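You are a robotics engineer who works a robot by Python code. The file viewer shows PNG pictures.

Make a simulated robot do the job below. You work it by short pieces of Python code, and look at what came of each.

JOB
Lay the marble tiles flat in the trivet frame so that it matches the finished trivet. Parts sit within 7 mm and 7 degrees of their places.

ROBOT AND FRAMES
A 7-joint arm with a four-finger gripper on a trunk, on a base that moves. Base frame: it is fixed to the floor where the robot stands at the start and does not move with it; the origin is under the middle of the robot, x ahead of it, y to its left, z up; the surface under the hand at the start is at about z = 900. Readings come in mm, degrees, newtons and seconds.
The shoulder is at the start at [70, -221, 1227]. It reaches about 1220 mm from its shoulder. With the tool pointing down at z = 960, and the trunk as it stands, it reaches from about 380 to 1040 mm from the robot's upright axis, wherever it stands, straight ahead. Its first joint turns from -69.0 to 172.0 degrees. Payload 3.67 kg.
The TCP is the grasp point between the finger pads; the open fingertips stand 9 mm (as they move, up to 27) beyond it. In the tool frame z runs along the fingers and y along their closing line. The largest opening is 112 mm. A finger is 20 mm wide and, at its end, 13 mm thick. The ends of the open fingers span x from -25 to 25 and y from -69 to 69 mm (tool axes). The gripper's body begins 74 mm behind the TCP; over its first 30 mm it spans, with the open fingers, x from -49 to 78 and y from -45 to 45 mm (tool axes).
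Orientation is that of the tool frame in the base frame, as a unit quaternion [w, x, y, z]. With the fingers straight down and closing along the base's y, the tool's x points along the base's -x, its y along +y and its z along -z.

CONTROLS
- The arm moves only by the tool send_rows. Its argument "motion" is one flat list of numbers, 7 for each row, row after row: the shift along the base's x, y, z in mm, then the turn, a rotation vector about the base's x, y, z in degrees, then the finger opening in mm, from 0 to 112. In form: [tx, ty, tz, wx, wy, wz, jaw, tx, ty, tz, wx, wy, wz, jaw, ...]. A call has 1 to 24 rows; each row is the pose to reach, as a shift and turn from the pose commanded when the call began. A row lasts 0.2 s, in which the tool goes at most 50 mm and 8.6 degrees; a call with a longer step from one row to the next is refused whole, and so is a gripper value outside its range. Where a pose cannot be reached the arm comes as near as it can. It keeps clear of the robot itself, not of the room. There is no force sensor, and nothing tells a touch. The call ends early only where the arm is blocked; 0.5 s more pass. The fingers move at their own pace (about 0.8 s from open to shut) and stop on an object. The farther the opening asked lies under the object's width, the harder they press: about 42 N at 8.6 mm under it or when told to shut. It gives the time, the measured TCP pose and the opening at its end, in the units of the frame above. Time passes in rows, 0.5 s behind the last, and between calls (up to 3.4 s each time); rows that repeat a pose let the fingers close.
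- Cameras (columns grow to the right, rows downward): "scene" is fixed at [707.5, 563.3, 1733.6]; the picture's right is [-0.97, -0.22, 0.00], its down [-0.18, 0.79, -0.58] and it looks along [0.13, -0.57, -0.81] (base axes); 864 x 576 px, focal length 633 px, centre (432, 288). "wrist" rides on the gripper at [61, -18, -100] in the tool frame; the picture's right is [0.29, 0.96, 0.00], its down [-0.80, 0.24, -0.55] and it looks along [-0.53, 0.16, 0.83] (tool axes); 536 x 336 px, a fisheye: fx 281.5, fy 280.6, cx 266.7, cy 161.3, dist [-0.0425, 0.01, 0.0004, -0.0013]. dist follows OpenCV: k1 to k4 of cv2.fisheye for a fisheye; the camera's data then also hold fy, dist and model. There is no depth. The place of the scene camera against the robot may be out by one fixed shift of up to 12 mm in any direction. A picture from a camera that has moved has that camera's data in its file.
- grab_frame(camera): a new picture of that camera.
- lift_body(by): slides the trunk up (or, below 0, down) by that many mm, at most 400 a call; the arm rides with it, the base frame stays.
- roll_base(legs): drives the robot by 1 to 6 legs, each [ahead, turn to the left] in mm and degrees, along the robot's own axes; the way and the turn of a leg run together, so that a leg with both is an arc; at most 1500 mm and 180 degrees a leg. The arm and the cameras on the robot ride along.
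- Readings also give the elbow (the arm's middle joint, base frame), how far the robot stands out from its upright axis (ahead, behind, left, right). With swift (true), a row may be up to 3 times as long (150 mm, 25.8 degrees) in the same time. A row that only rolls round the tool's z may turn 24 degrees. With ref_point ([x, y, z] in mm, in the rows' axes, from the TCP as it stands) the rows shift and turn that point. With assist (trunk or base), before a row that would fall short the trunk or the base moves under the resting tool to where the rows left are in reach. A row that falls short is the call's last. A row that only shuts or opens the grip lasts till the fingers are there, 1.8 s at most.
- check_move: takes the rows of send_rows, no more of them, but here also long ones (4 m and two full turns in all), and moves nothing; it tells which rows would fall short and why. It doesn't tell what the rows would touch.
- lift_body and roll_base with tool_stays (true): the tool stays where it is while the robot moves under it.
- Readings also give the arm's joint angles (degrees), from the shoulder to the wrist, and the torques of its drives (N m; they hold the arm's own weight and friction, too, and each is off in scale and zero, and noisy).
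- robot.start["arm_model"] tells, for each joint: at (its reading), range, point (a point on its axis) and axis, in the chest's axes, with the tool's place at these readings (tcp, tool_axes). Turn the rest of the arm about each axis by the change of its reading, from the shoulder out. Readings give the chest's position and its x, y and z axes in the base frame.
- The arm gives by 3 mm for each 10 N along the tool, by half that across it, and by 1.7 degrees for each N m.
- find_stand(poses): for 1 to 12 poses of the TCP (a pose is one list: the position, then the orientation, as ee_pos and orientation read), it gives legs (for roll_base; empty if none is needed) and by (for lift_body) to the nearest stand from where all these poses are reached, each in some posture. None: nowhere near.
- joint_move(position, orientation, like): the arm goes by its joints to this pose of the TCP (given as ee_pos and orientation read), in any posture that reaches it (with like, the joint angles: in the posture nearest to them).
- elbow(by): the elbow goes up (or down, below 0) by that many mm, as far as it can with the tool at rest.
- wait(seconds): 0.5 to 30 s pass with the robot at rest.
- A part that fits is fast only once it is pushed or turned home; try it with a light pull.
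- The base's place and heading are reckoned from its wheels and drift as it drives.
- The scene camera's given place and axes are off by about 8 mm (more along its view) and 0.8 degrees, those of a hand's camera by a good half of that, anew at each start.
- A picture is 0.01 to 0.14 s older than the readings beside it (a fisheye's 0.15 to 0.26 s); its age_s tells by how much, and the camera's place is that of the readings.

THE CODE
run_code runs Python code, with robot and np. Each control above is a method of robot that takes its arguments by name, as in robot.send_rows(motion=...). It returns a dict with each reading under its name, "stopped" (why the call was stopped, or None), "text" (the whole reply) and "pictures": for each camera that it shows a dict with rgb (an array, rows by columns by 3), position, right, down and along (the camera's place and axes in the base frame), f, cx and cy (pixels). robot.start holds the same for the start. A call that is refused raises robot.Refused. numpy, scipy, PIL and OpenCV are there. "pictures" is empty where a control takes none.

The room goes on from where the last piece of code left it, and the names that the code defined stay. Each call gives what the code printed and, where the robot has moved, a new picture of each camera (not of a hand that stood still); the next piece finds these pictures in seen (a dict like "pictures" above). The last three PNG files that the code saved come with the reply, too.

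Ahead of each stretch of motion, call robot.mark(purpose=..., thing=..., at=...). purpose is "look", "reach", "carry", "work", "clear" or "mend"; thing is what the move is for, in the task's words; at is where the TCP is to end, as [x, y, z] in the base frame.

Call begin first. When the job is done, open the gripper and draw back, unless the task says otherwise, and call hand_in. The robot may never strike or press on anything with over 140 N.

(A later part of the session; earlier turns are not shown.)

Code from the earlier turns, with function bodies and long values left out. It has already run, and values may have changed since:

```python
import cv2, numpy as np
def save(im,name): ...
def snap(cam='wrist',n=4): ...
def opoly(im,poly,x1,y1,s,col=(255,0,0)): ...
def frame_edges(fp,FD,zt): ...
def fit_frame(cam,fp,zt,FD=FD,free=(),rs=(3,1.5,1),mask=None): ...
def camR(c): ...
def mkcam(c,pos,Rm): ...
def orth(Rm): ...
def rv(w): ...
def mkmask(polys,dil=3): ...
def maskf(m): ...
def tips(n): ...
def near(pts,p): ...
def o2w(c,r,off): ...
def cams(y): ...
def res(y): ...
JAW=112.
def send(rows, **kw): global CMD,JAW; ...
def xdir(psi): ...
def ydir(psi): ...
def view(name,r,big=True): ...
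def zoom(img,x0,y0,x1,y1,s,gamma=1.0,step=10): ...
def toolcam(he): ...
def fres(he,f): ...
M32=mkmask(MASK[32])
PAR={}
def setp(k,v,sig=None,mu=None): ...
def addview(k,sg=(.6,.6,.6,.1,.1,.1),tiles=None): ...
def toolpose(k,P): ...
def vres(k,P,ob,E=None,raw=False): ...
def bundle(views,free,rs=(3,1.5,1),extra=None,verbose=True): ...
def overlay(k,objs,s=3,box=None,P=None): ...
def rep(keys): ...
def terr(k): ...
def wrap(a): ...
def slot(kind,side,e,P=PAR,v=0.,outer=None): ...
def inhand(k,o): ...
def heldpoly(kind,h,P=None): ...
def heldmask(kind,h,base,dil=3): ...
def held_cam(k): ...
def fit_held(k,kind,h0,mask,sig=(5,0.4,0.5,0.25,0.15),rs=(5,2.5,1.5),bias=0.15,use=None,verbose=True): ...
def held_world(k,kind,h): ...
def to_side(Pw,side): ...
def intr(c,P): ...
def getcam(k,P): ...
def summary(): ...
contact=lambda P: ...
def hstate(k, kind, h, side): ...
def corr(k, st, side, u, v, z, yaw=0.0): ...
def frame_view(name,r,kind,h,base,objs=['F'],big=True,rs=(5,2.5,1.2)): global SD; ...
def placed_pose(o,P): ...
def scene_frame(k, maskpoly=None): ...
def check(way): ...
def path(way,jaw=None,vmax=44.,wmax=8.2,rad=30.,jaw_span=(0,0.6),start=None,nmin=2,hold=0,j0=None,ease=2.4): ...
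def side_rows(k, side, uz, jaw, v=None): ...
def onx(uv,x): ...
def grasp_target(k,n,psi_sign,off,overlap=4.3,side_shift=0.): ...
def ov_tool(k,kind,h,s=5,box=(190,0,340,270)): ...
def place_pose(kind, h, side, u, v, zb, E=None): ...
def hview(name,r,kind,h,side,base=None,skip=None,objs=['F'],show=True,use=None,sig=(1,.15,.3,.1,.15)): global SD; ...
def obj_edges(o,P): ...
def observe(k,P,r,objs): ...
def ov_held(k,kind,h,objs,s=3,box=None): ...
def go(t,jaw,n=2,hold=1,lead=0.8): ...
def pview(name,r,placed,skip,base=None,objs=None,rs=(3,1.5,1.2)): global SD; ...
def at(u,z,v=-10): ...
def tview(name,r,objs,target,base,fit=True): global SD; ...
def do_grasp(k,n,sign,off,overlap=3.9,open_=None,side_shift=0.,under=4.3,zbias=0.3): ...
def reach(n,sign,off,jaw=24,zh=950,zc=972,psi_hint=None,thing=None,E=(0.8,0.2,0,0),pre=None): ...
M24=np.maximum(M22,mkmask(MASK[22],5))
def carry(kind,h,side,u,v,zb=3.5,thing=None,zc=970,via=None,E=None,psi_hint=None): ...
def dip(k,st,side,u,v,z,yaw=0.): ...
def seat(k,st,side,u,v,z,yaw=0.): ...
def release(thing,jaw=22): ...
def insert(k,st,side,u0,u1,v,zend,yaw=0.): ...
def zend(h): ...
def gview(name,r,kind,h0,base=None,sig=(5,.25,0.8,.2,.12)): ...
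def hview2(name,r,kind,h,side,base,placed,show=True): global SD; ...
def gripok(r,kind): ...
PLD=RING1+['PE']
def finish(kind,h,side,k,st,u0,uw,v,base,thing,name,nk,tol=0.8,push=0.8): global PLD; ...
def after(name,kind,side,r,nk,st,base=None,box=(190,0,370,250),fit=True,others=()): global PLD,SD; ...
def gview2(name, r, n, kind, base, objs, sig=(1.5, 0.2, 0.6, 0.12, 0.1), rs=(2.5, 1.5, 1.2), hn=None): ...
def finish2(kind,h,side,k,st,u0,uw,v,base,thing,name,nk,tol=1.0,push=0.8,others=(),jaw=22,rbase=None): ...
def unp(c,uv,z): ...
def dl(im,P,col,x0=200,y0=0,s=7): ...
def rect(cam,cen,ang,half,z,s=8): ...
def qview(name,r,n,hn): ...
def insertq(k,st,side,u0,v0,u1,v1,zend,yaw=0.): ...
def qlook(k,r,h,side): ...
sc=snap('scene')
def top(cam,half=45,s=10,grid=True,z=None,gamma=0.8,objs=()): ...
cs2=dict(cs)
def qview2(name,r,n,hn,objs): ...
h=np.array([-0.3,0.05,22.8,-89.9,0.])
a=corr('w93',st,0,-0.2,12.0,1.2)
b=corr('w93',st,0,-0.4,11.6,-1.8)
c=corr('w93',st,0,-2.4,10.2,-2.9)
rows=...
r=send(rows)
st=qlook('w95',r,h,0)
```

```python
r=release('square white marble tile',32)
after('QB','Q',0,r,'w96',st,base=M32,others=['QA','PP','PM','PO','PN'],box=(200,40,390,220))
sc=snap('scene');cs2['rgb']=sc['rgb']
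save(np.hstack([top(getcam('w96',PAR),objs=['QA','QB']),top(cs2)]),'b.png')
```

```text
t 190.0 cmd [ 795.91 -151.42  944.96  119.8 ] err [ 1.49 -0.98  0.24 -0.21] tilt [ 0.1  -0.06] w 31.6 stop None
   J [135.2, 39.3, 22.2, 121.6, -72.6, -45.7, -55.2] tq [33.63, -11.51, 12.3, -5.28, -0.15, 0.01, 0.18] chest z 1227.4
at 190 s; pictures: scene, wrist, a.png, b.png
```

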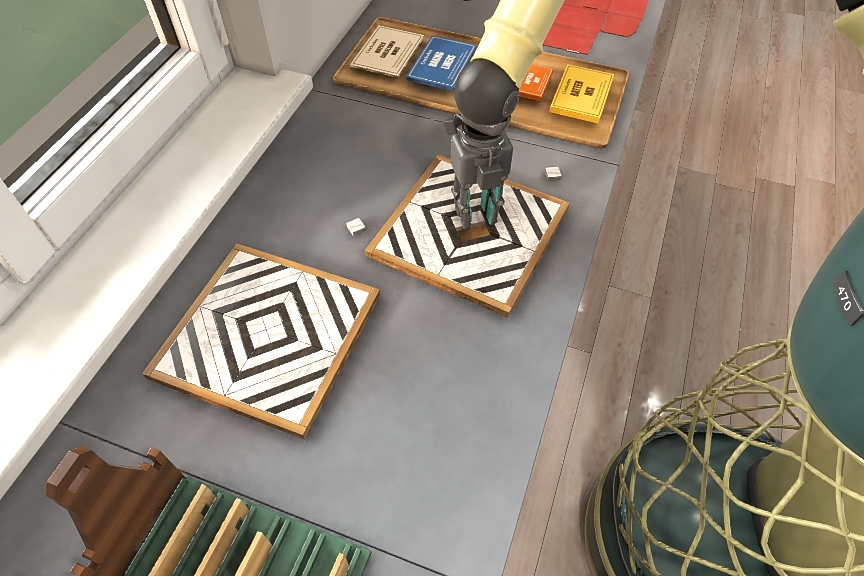

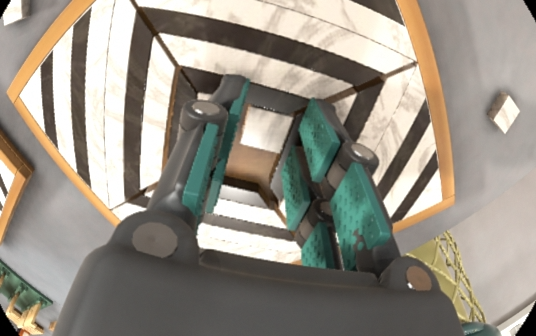

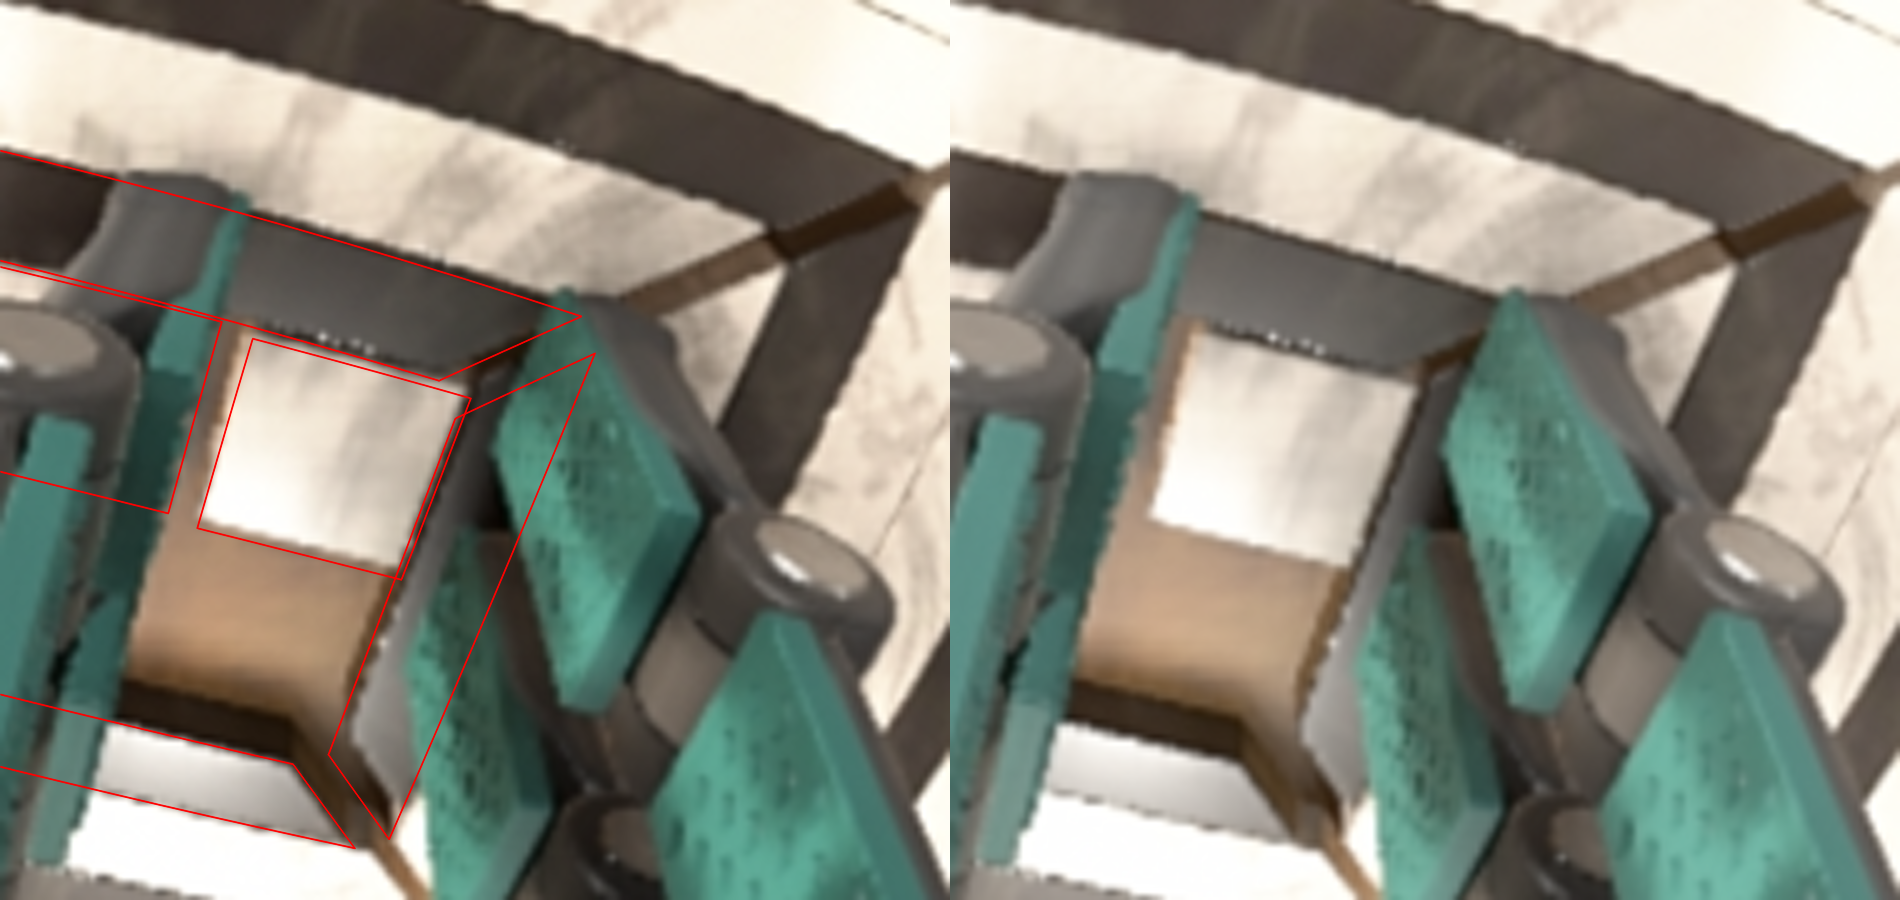

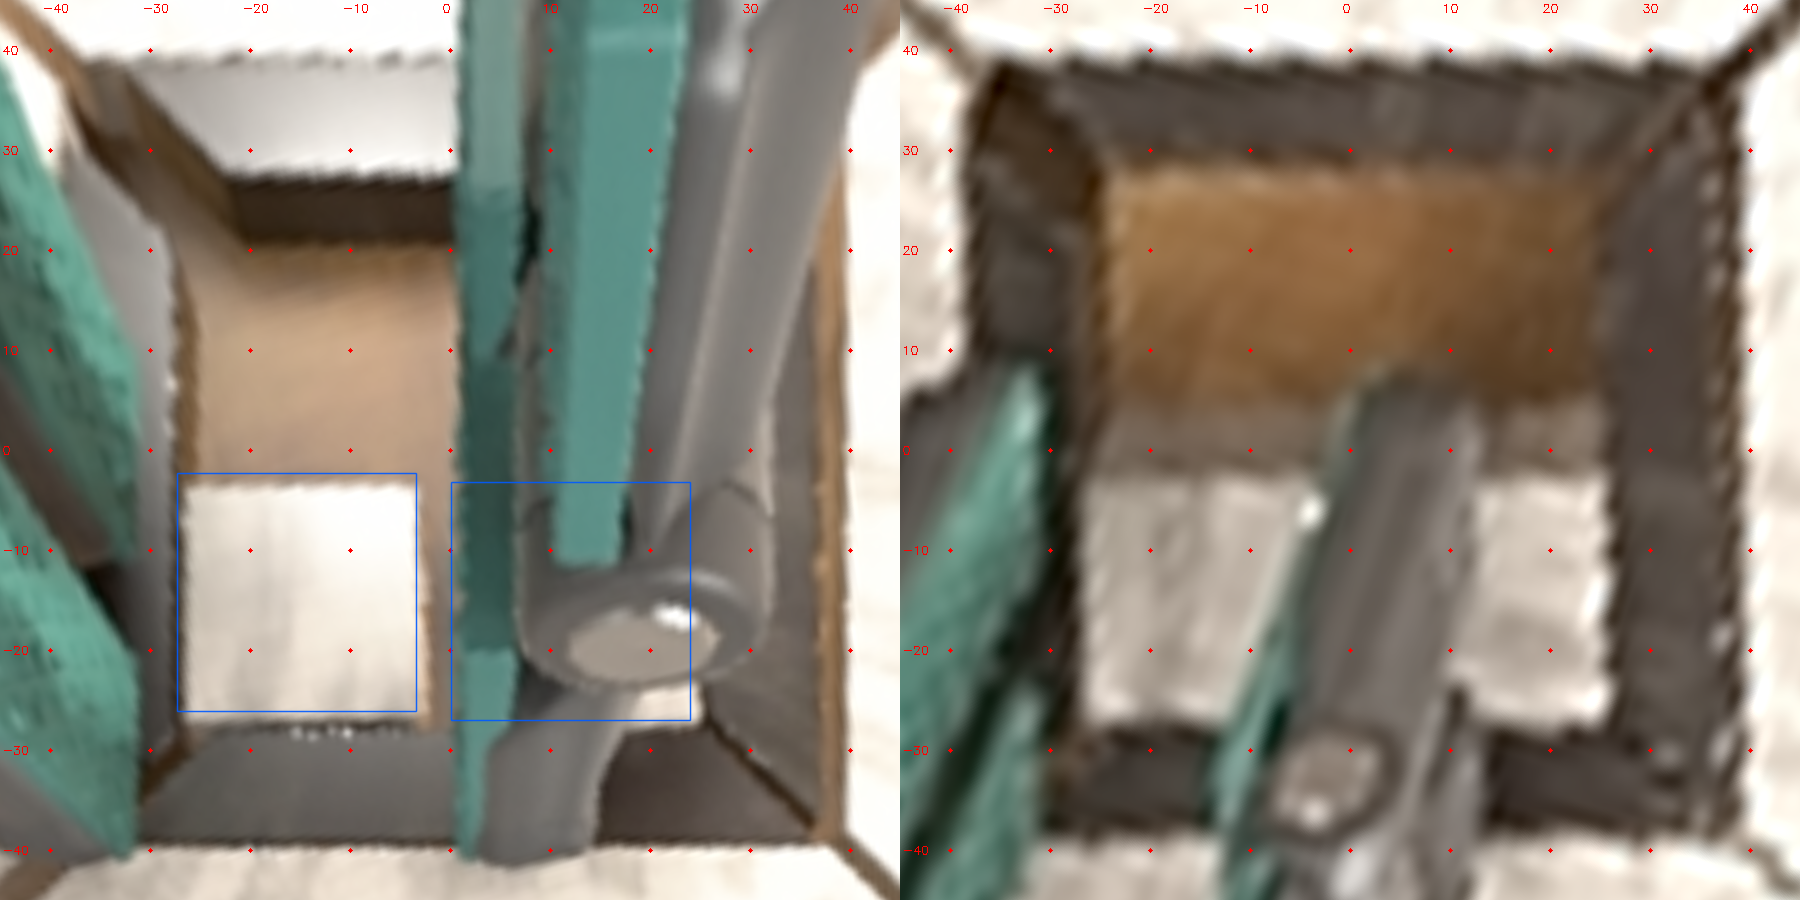

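```python
PAR['QB']=np.array([-2.9,-15.1,0.5]);PAR['PO']=np.array([39.3,2.1,0.3]);PAR['QA']=np.array([24.7,-15.3,0.5]);PAR['PP']=np.array([36.4,0.4,1.2])
r=reach('Q3',1,0,jaw=32,thing='square white marble tile',E=(1.0,0.3,0,0))
tview('w97',r,['Q3','F','R'],'Q3',M32)
```

```text
9 rows, psi 109.4
t 192.3 cmd [ 682.83 -294.67  950.    109.4 ] err [-0.23 -1.33  0.1   0.07] tilt [0.07 0.09] w 31.6 stop None
   J [157.4, 54.7, -2.0, 135.4, -83.8, -48.0, -49.7] tq [21.39, -24.06, 12.85, -3.1, -0.22, -0.1, 0.18] chest z 1227.6
w97 Q3:57/0.43 F:173/0.12 R:203/0.28
terr [-0.16 -1.04  0.44 -0.01  0.07  0.04] sd [0.14 0.16 0.18 0.04 0.05 0.06] Q3 [ 683.65 -294.85   19.66] [-0.18 -0.48  0.26]
at 192 s; pictures: scene, wrist, w.png
```

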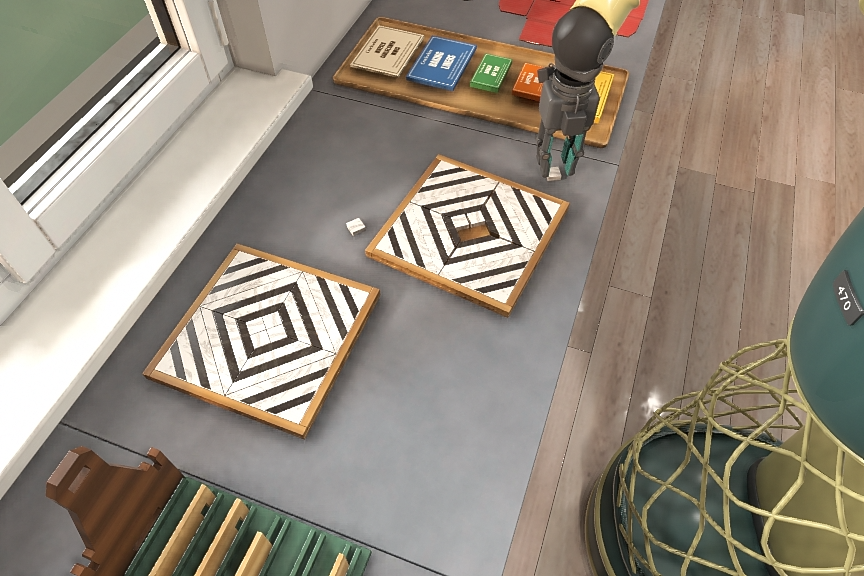

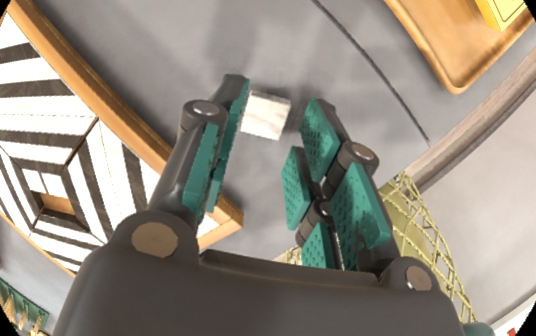

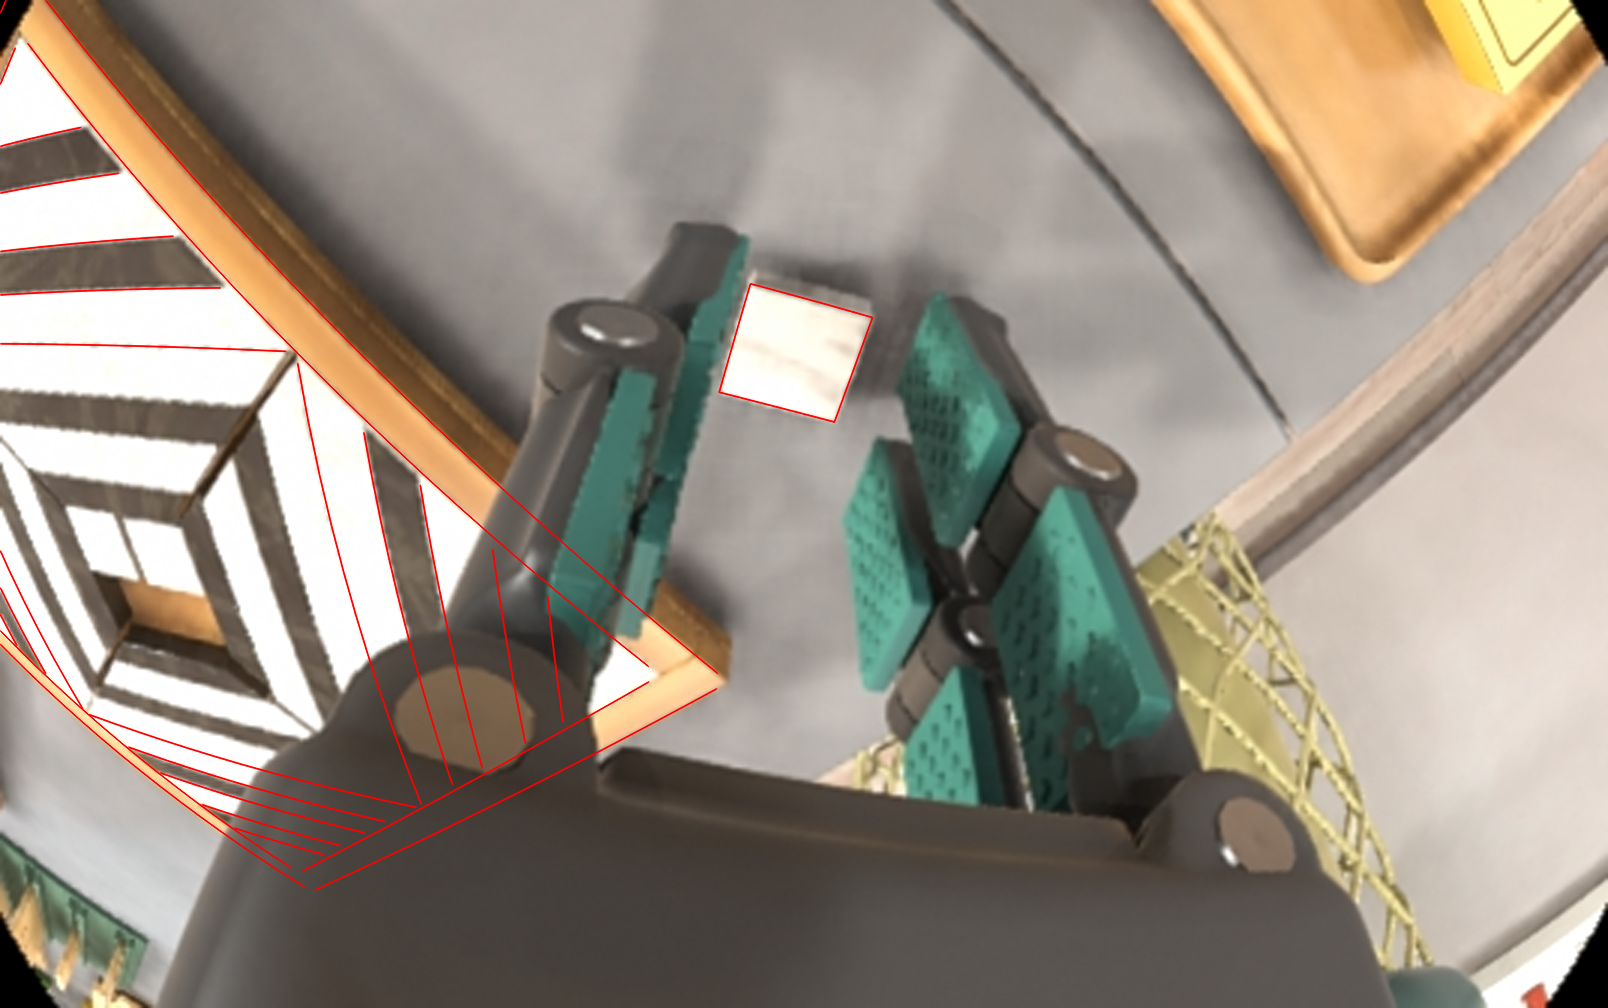

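```python
r=do_grasp('w97','Q3',1,0,overlap=3.5,zbias=0.0)
h=qview2('w98',r,'Q3',90,['F','R'])
```

```text
move [  0.98   0.86 -18.38   0.28]
t 194.1 cmd [ 683.81 -293.8   931.62  109.67] err [ 1.89  0.1  -1.12 -0.2 ] tilt [ 0. -0.] w 24.0 stop None
   J [153.8, 54.7, -1.0, 134.9, -86.4, -46.5, -47.8] tq [22.15, -23.34, 12.29, -2.56, -0.25, 0.2, 0.11] chest z 1230.1
w98 F:110/0.11 R:169/0.29
terr [ 0.65 -0.83 -0.68 -0.24  0.02 -0.1 ] sd [0.19 0.2  0.3 ] world [-0.1   0.83 22.6 ] -90.23
held [-0.41  0.05 22.78 90.09 -0.03] +- [0.14 0.15 0.23 0.15 0.1 ] [([1.0, 0.0], 11, 0.35, 0.57), ([-1.0, -0.0], 11, 0.17, 0.2)]
True
at 194 s; pictures: scene, wrist, a.png
```

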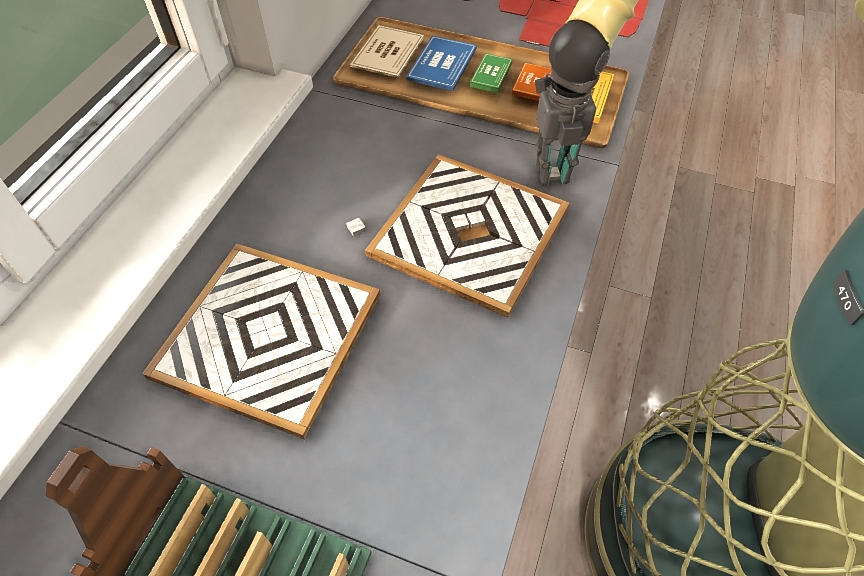

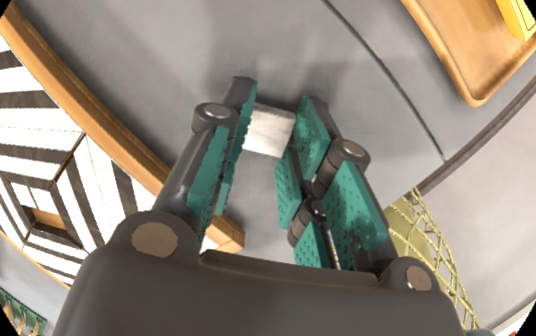

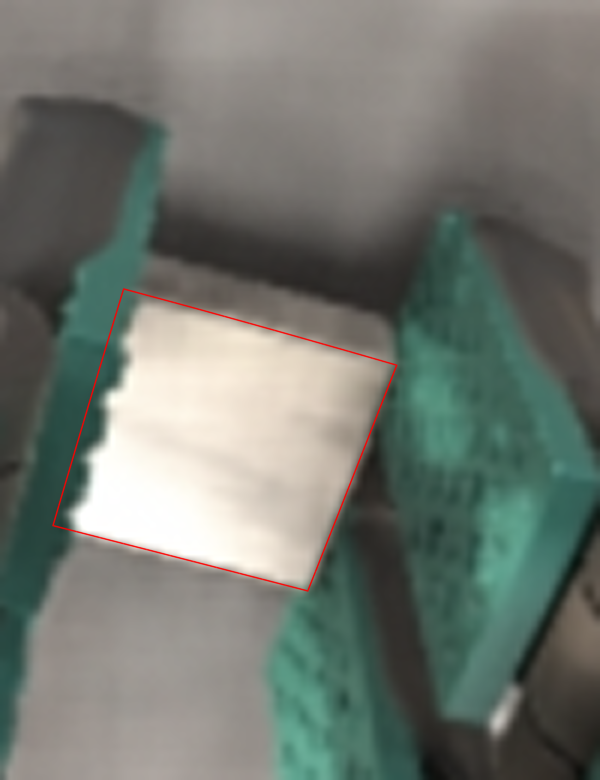

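```python
h=np.array([-0.2,0.05,22.8,90.1,0.])
r=carry('Q',h,1,24.1,-9.0,thing='square white marble tile')
st=hview2('w99',r,'Q',h,1,M24,PLD)
save(top(getcam('w99',PAR),objs=['QA','QB','PP','PM','PN','PO']),'a.png')
```

```text
14 rows to [ 803.2 -115.9  951.6   29.9]
t 197.0 cmd [ 803.19 -115.91  951.64   29.88] err [ 0.61  0.21 -2.44  0.03] tilt [0. 0.] w 24.0 stop None
   J [137.2, 27.4, 17.4, 120.1, -61.4, -36.8, 30.4] tq [37.27, -7.26, 10.18, -8.6, -0.43, 0.1, 0.23] chest z 1230.1
w99 F:465/0.13 R:505/0.19
terr [ 1.29 -0.35 -0.76  0.04  0.1   0.05] sd [0.1  0.09 0.03] state u,v,yaw,z,dz [23.2  -9.11  0.04  1.84  0.05]
at 197 s; pictures: scene, wrist, w.png, a.png
```

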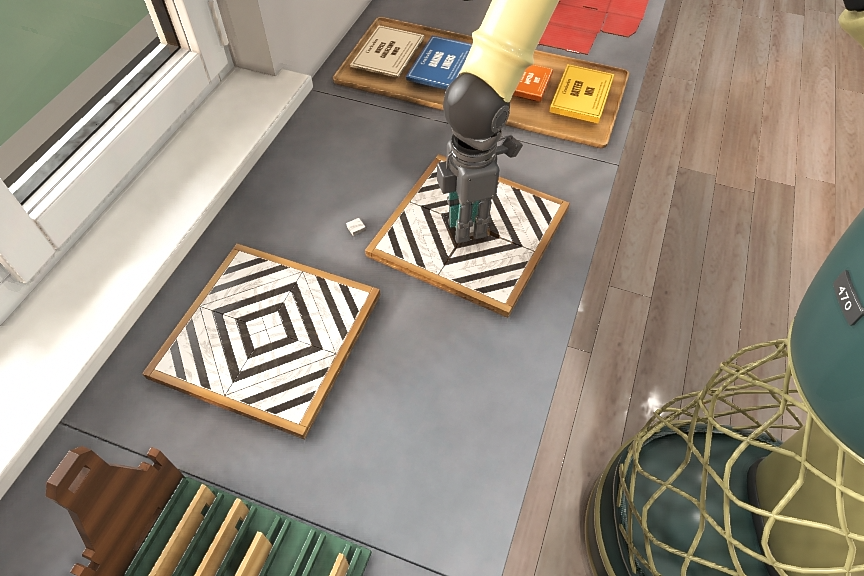

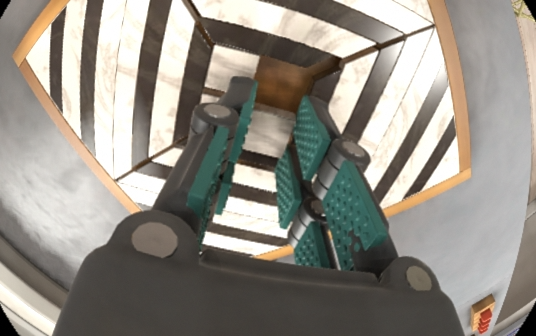

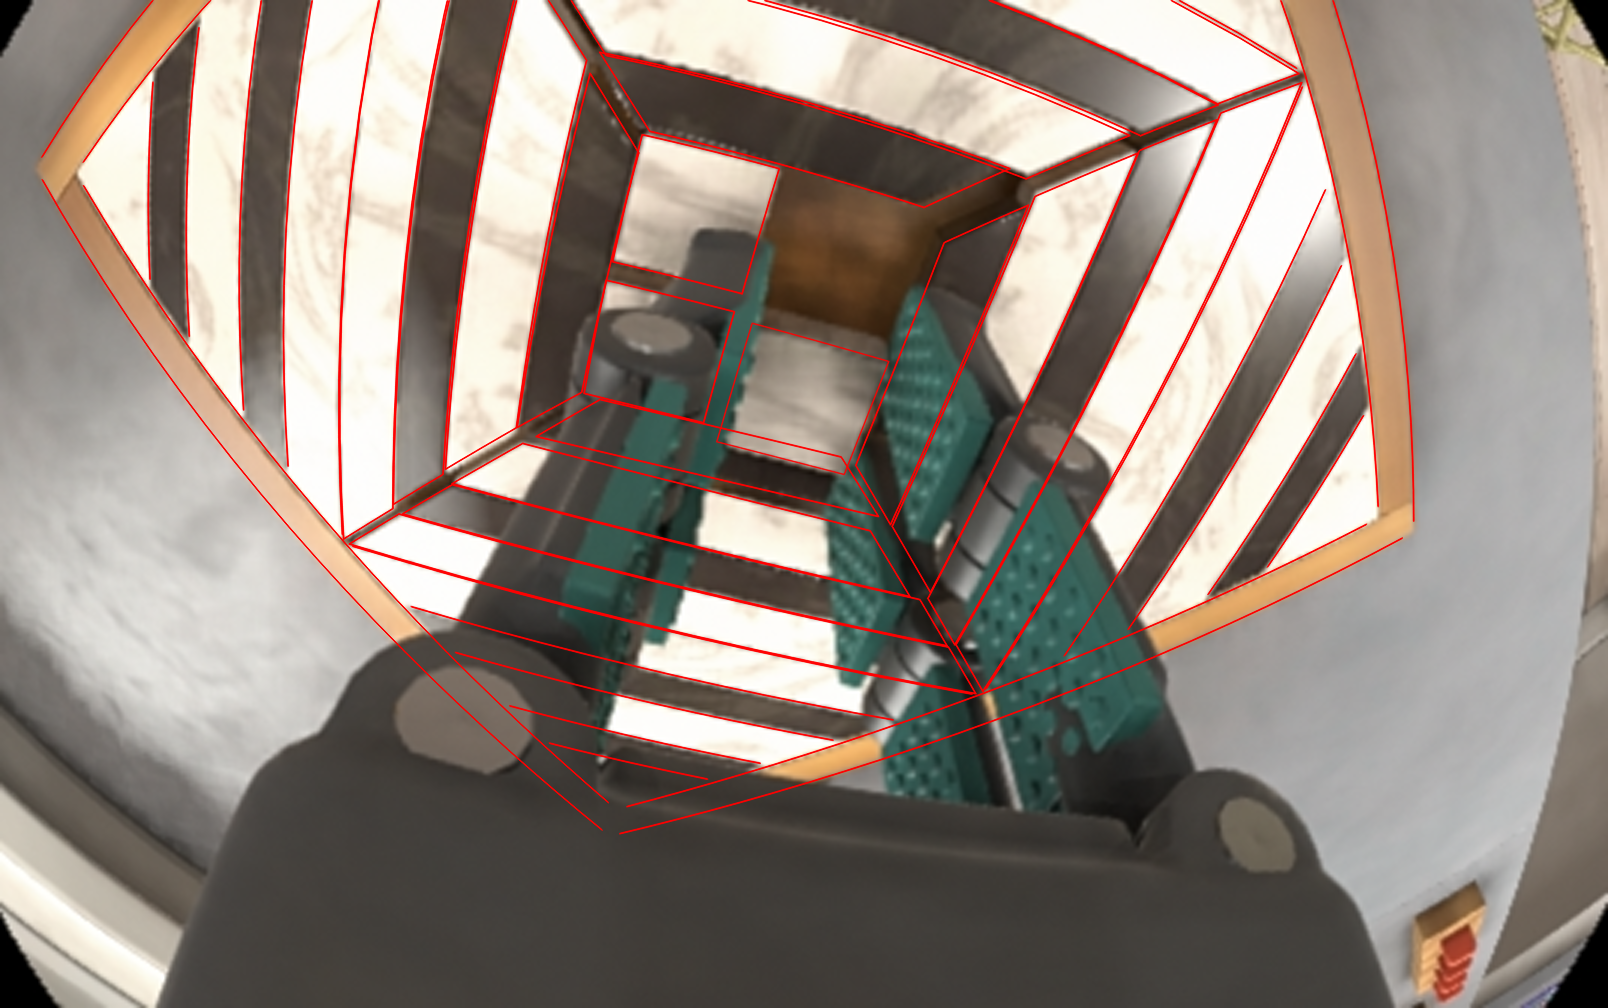

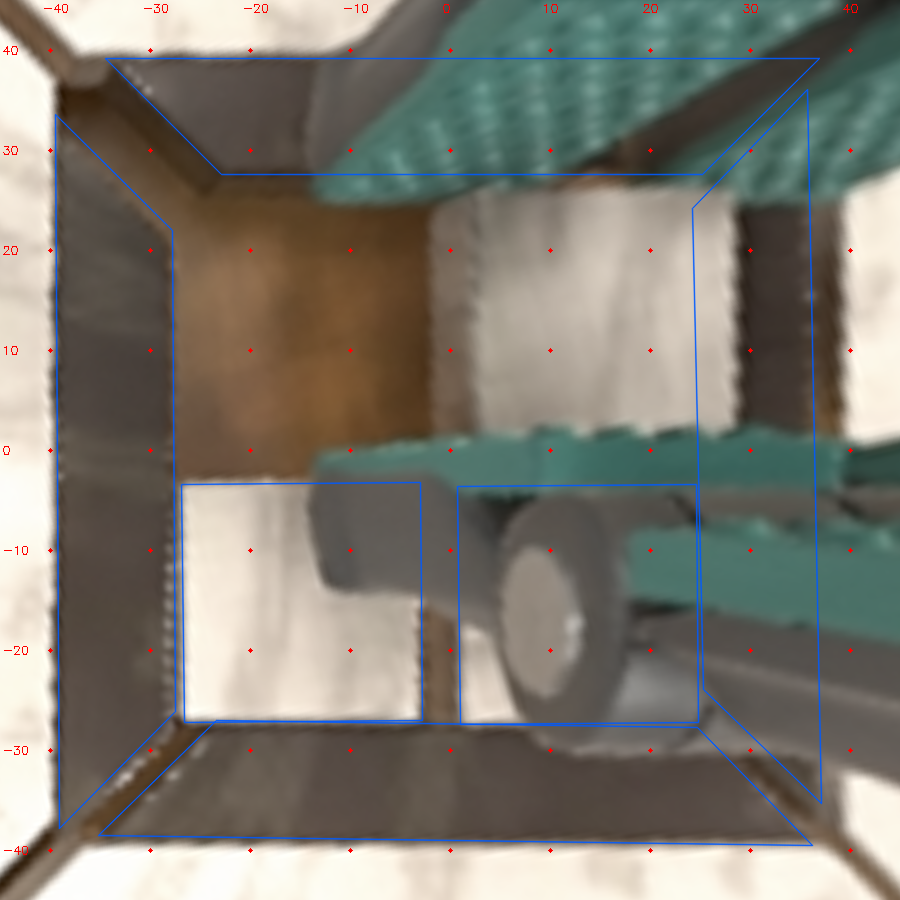

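```python
r=insertq('w99',st,1,24.0,-9.3,25.6,-14.4,-3.6)
st=qlook('w100',r,h,1)
```

```text
move [-0.24  0.79 -4.14 -0.04] [ 3.39  4.71 -5.44 -0.04]
t 198.6 cmd [ 806.58 -111.21  946.2    29.84] err [0.62 0.61 0.1  0.07] tilt [0. 0.] w 24.0 stop None
   J [136.4, 27.2, 18.0, 119.6, -61.7, -36.9, 30.9] tq [37.4, -8.14, 9.68, -6.39, -0.17, -0.15, 0.1] chest z 1226.4
w100 F:472/0.13 R:471/0.21
terr [ 0.55 -0.51 -0.84  0.05  0.02  0.06] sd [0.1  0.09 0.03] state u,v,yaw,z,dz [ 25.86 -13.64   0.01  -3.68   0.04]
at 199 s; pictures: scene, wrist, b.png
```

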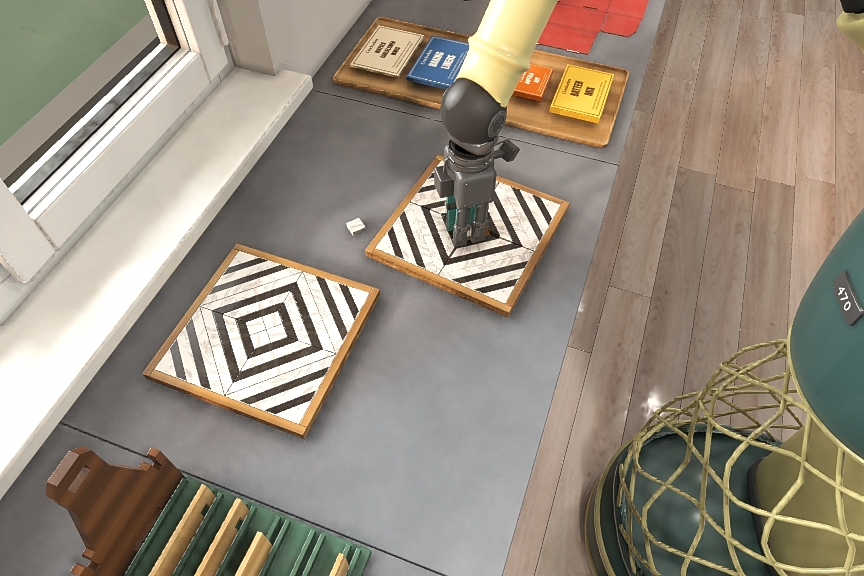

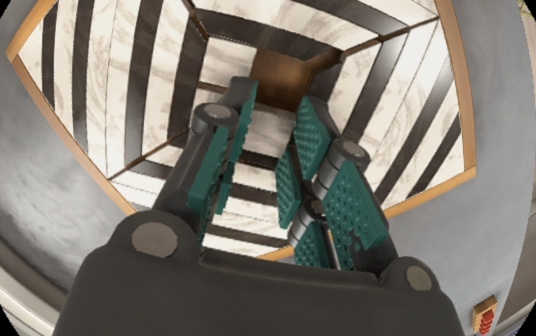

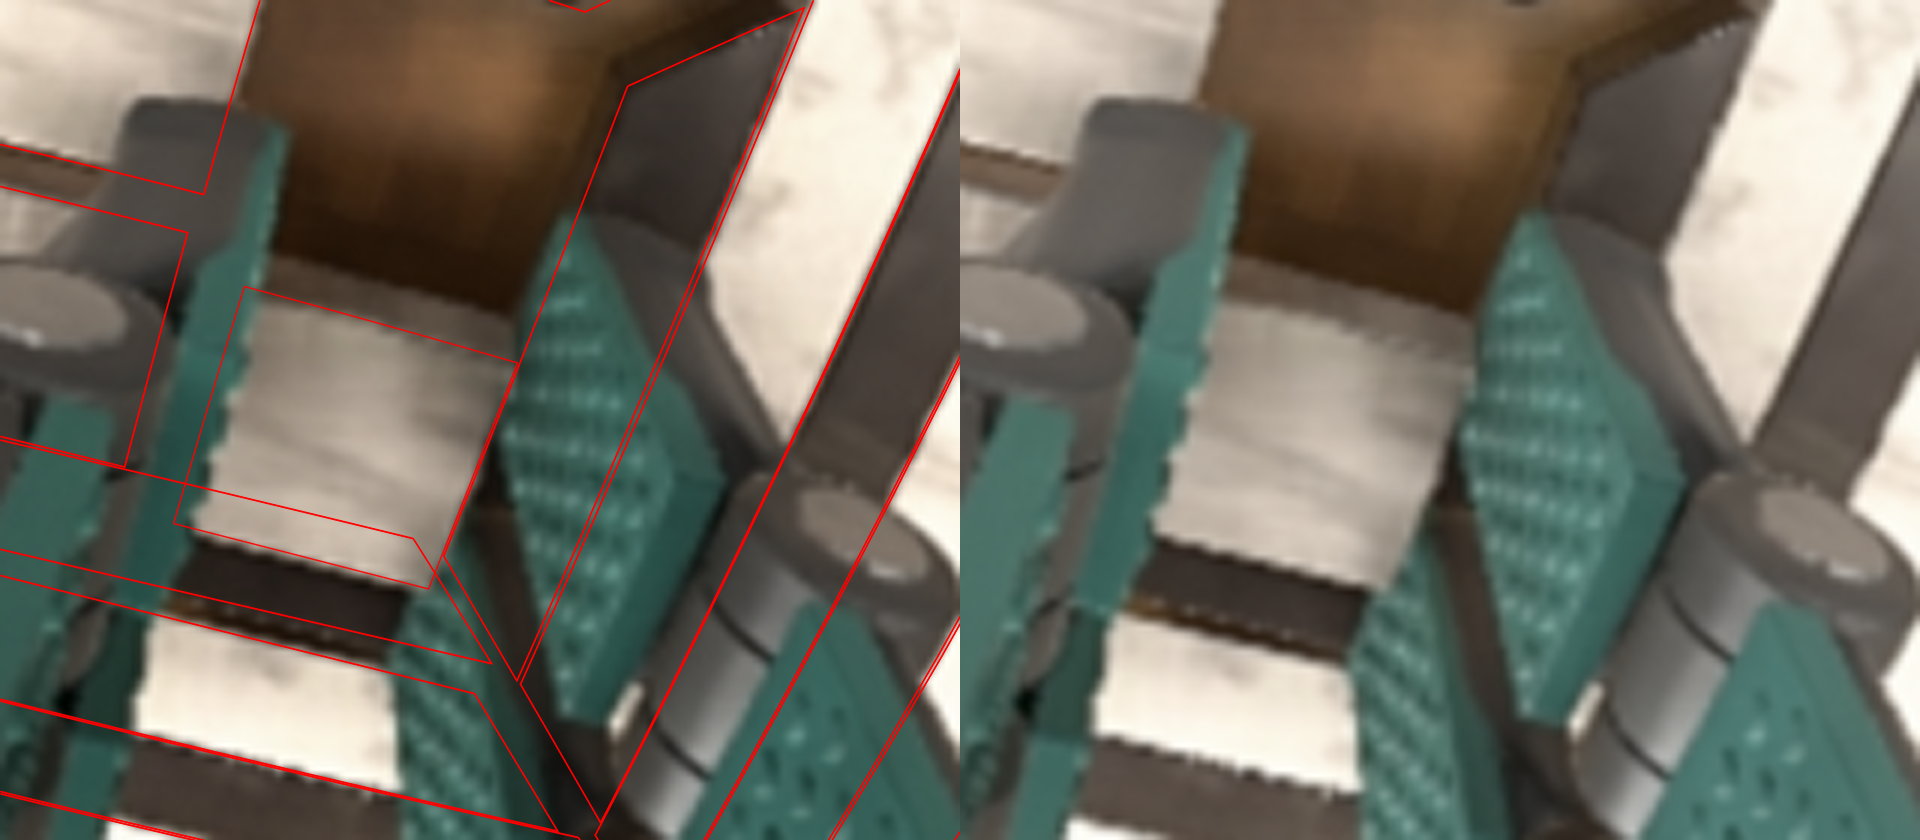

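```python
r=release('square white marble tile',32)
after('QC','Q',1,r,'w101',st,base=M32,others=['QA','QB','PP','PM','PO','PN'],box=(190,20,380,200))
sc=snap('scene');cs2['rgb']=sc['rgb']
save(np.hstack([top(getcam('w101',PAR),objs=['QA','QB','QC']),top(cs2)]),'b.png')
```

```text
t 199.4 cmd [ 806.58 -111.21  946.2    29.84] err [ 0.82  0.31 -0.1   0.07] tilt [0. 0.] w 31.6 stop None
   J [136.3, 27.3, 18.0, 119.6, -61.7, -36.9, 30.8] tq [38.58, -7.58, 10.48, -7.35, -0.4, 0.02, 0.3] chest z 1226.4
at 199 s; pictures: scene, wrist, a.png, b.png
```

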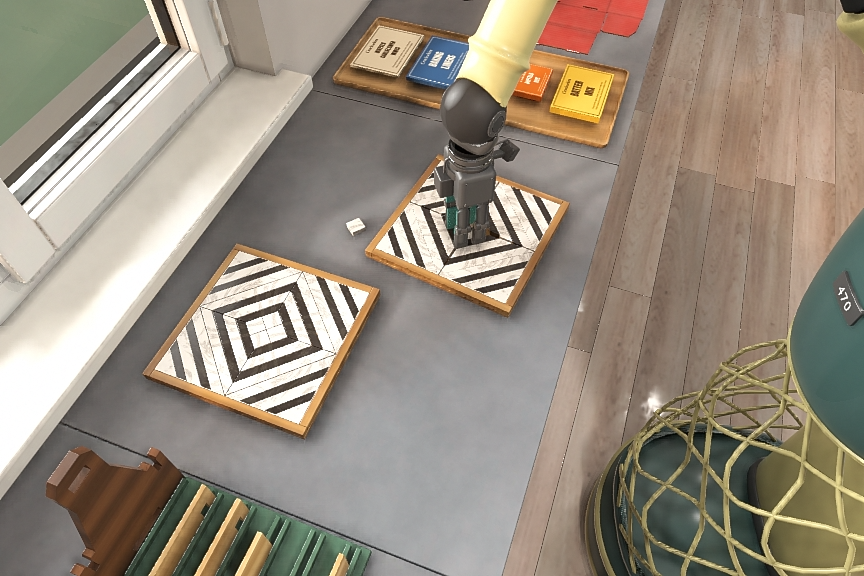

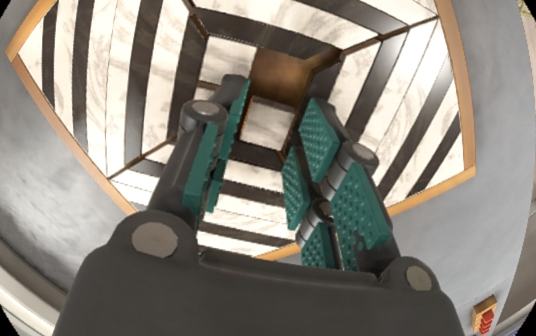

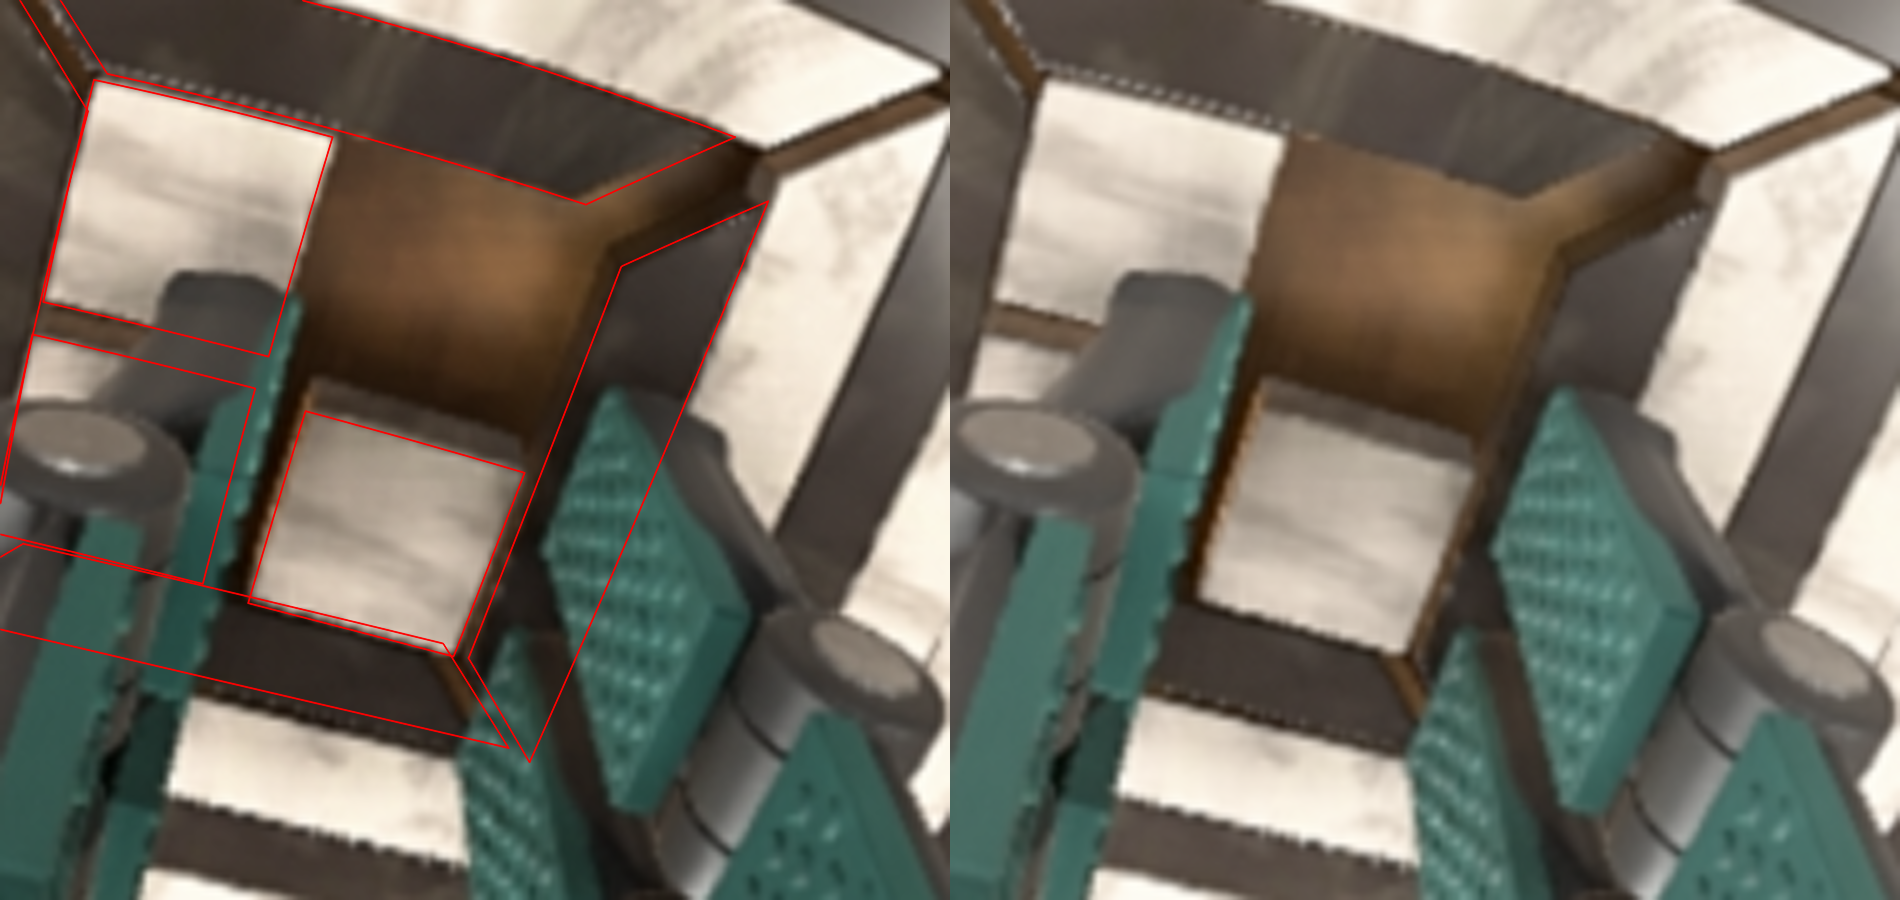

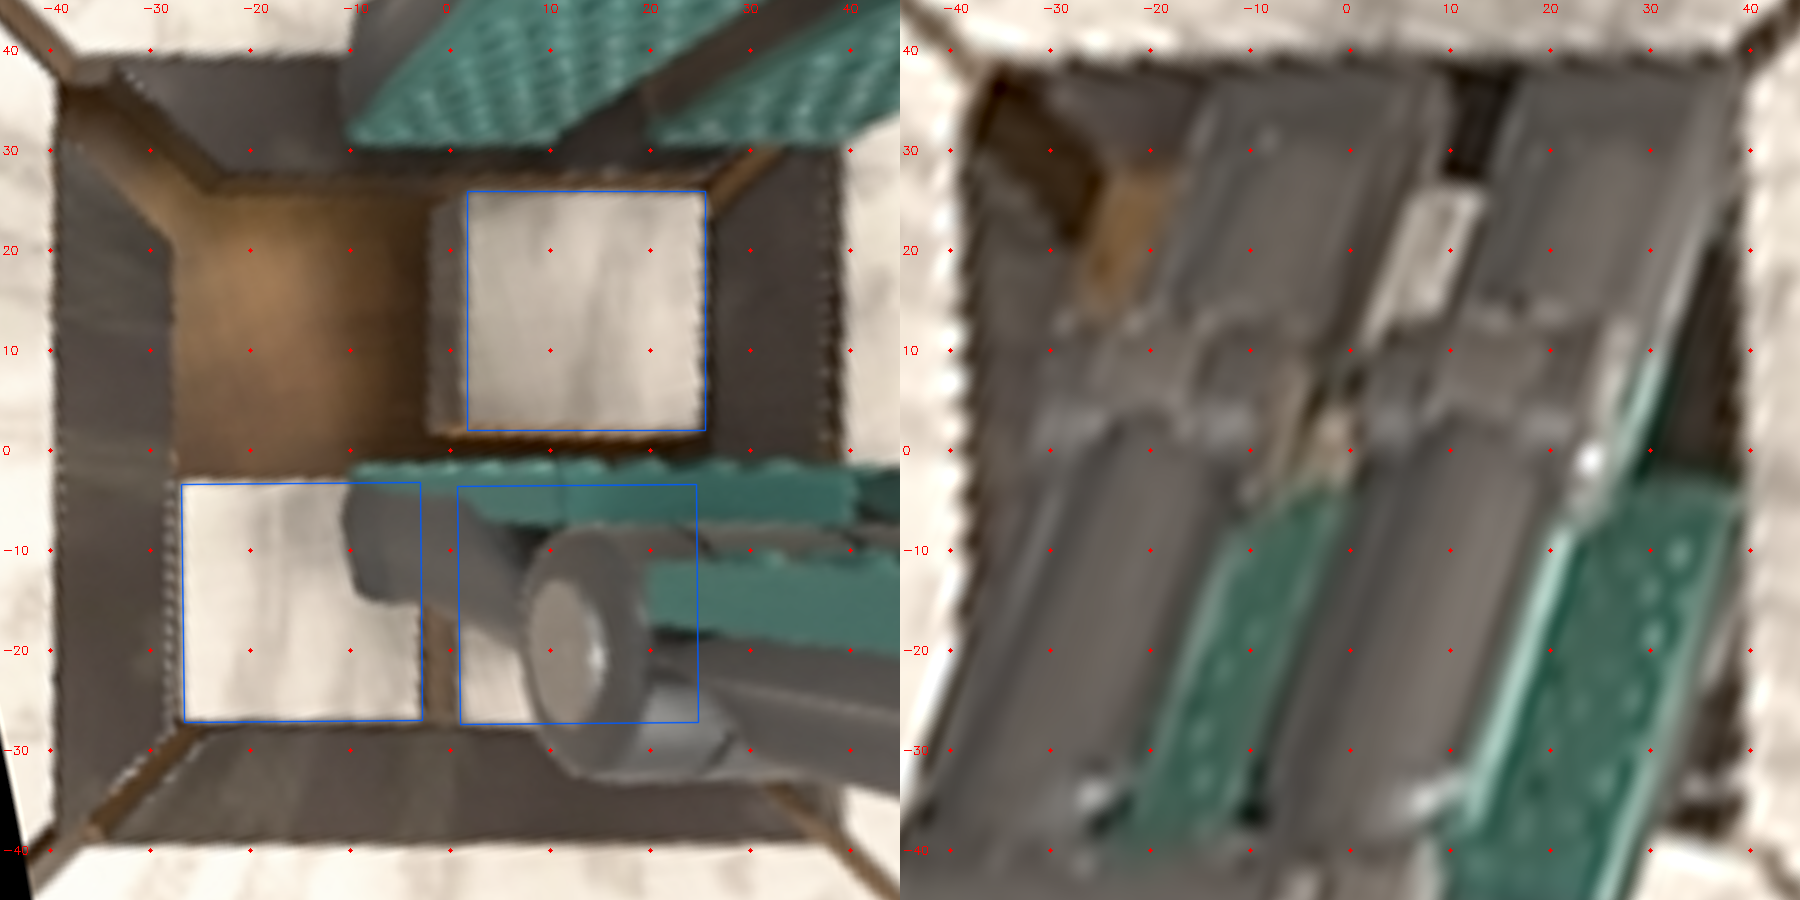

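```python
PAR['QC']=np.array([25.8,-13.45,0.]);PAR['PP']=np.array([37.2,0.2,0.3]);PAR['QB']=np.array([-2.9,-14.9,0.3])
PAR['Q2'][2]=134.15
r=reach('Q2',-1,0,jaw=32,thing='square white marble tile',E=(1.0,0.0,0,0))
tview('w102',r,['Q2','F','R'],'Q2',M32)
```

```text
9 rows, psi 44.2
t 201.7 cmd [988.71 -95.79 950.    44.15] err [ 2.29  0.19 -1.9  -0.21] tilt [0.02 0.26] w 31.6 stop None
   J [122.4, 28.2, 29.7, 91.5, -54.3, -51.7, 0.8] tq [46.36, -6.69, 12.88, -11.17, -0.14, 0.07, 0.21] chest z 1226.3
w102 Q2:62/0.38 F:184/0.11 R:213/0.22
terr [ 2.07  0.28 -1.03 -0.23 -0.04  0.14] sd [0.09 0.16 0.24 0.1  0.07 0.04] Q2 [989.31 -96.04 133.83] [-0.4  -0.24 -0.32]
at 202 s; pictures: scene, wrist, w.png
```

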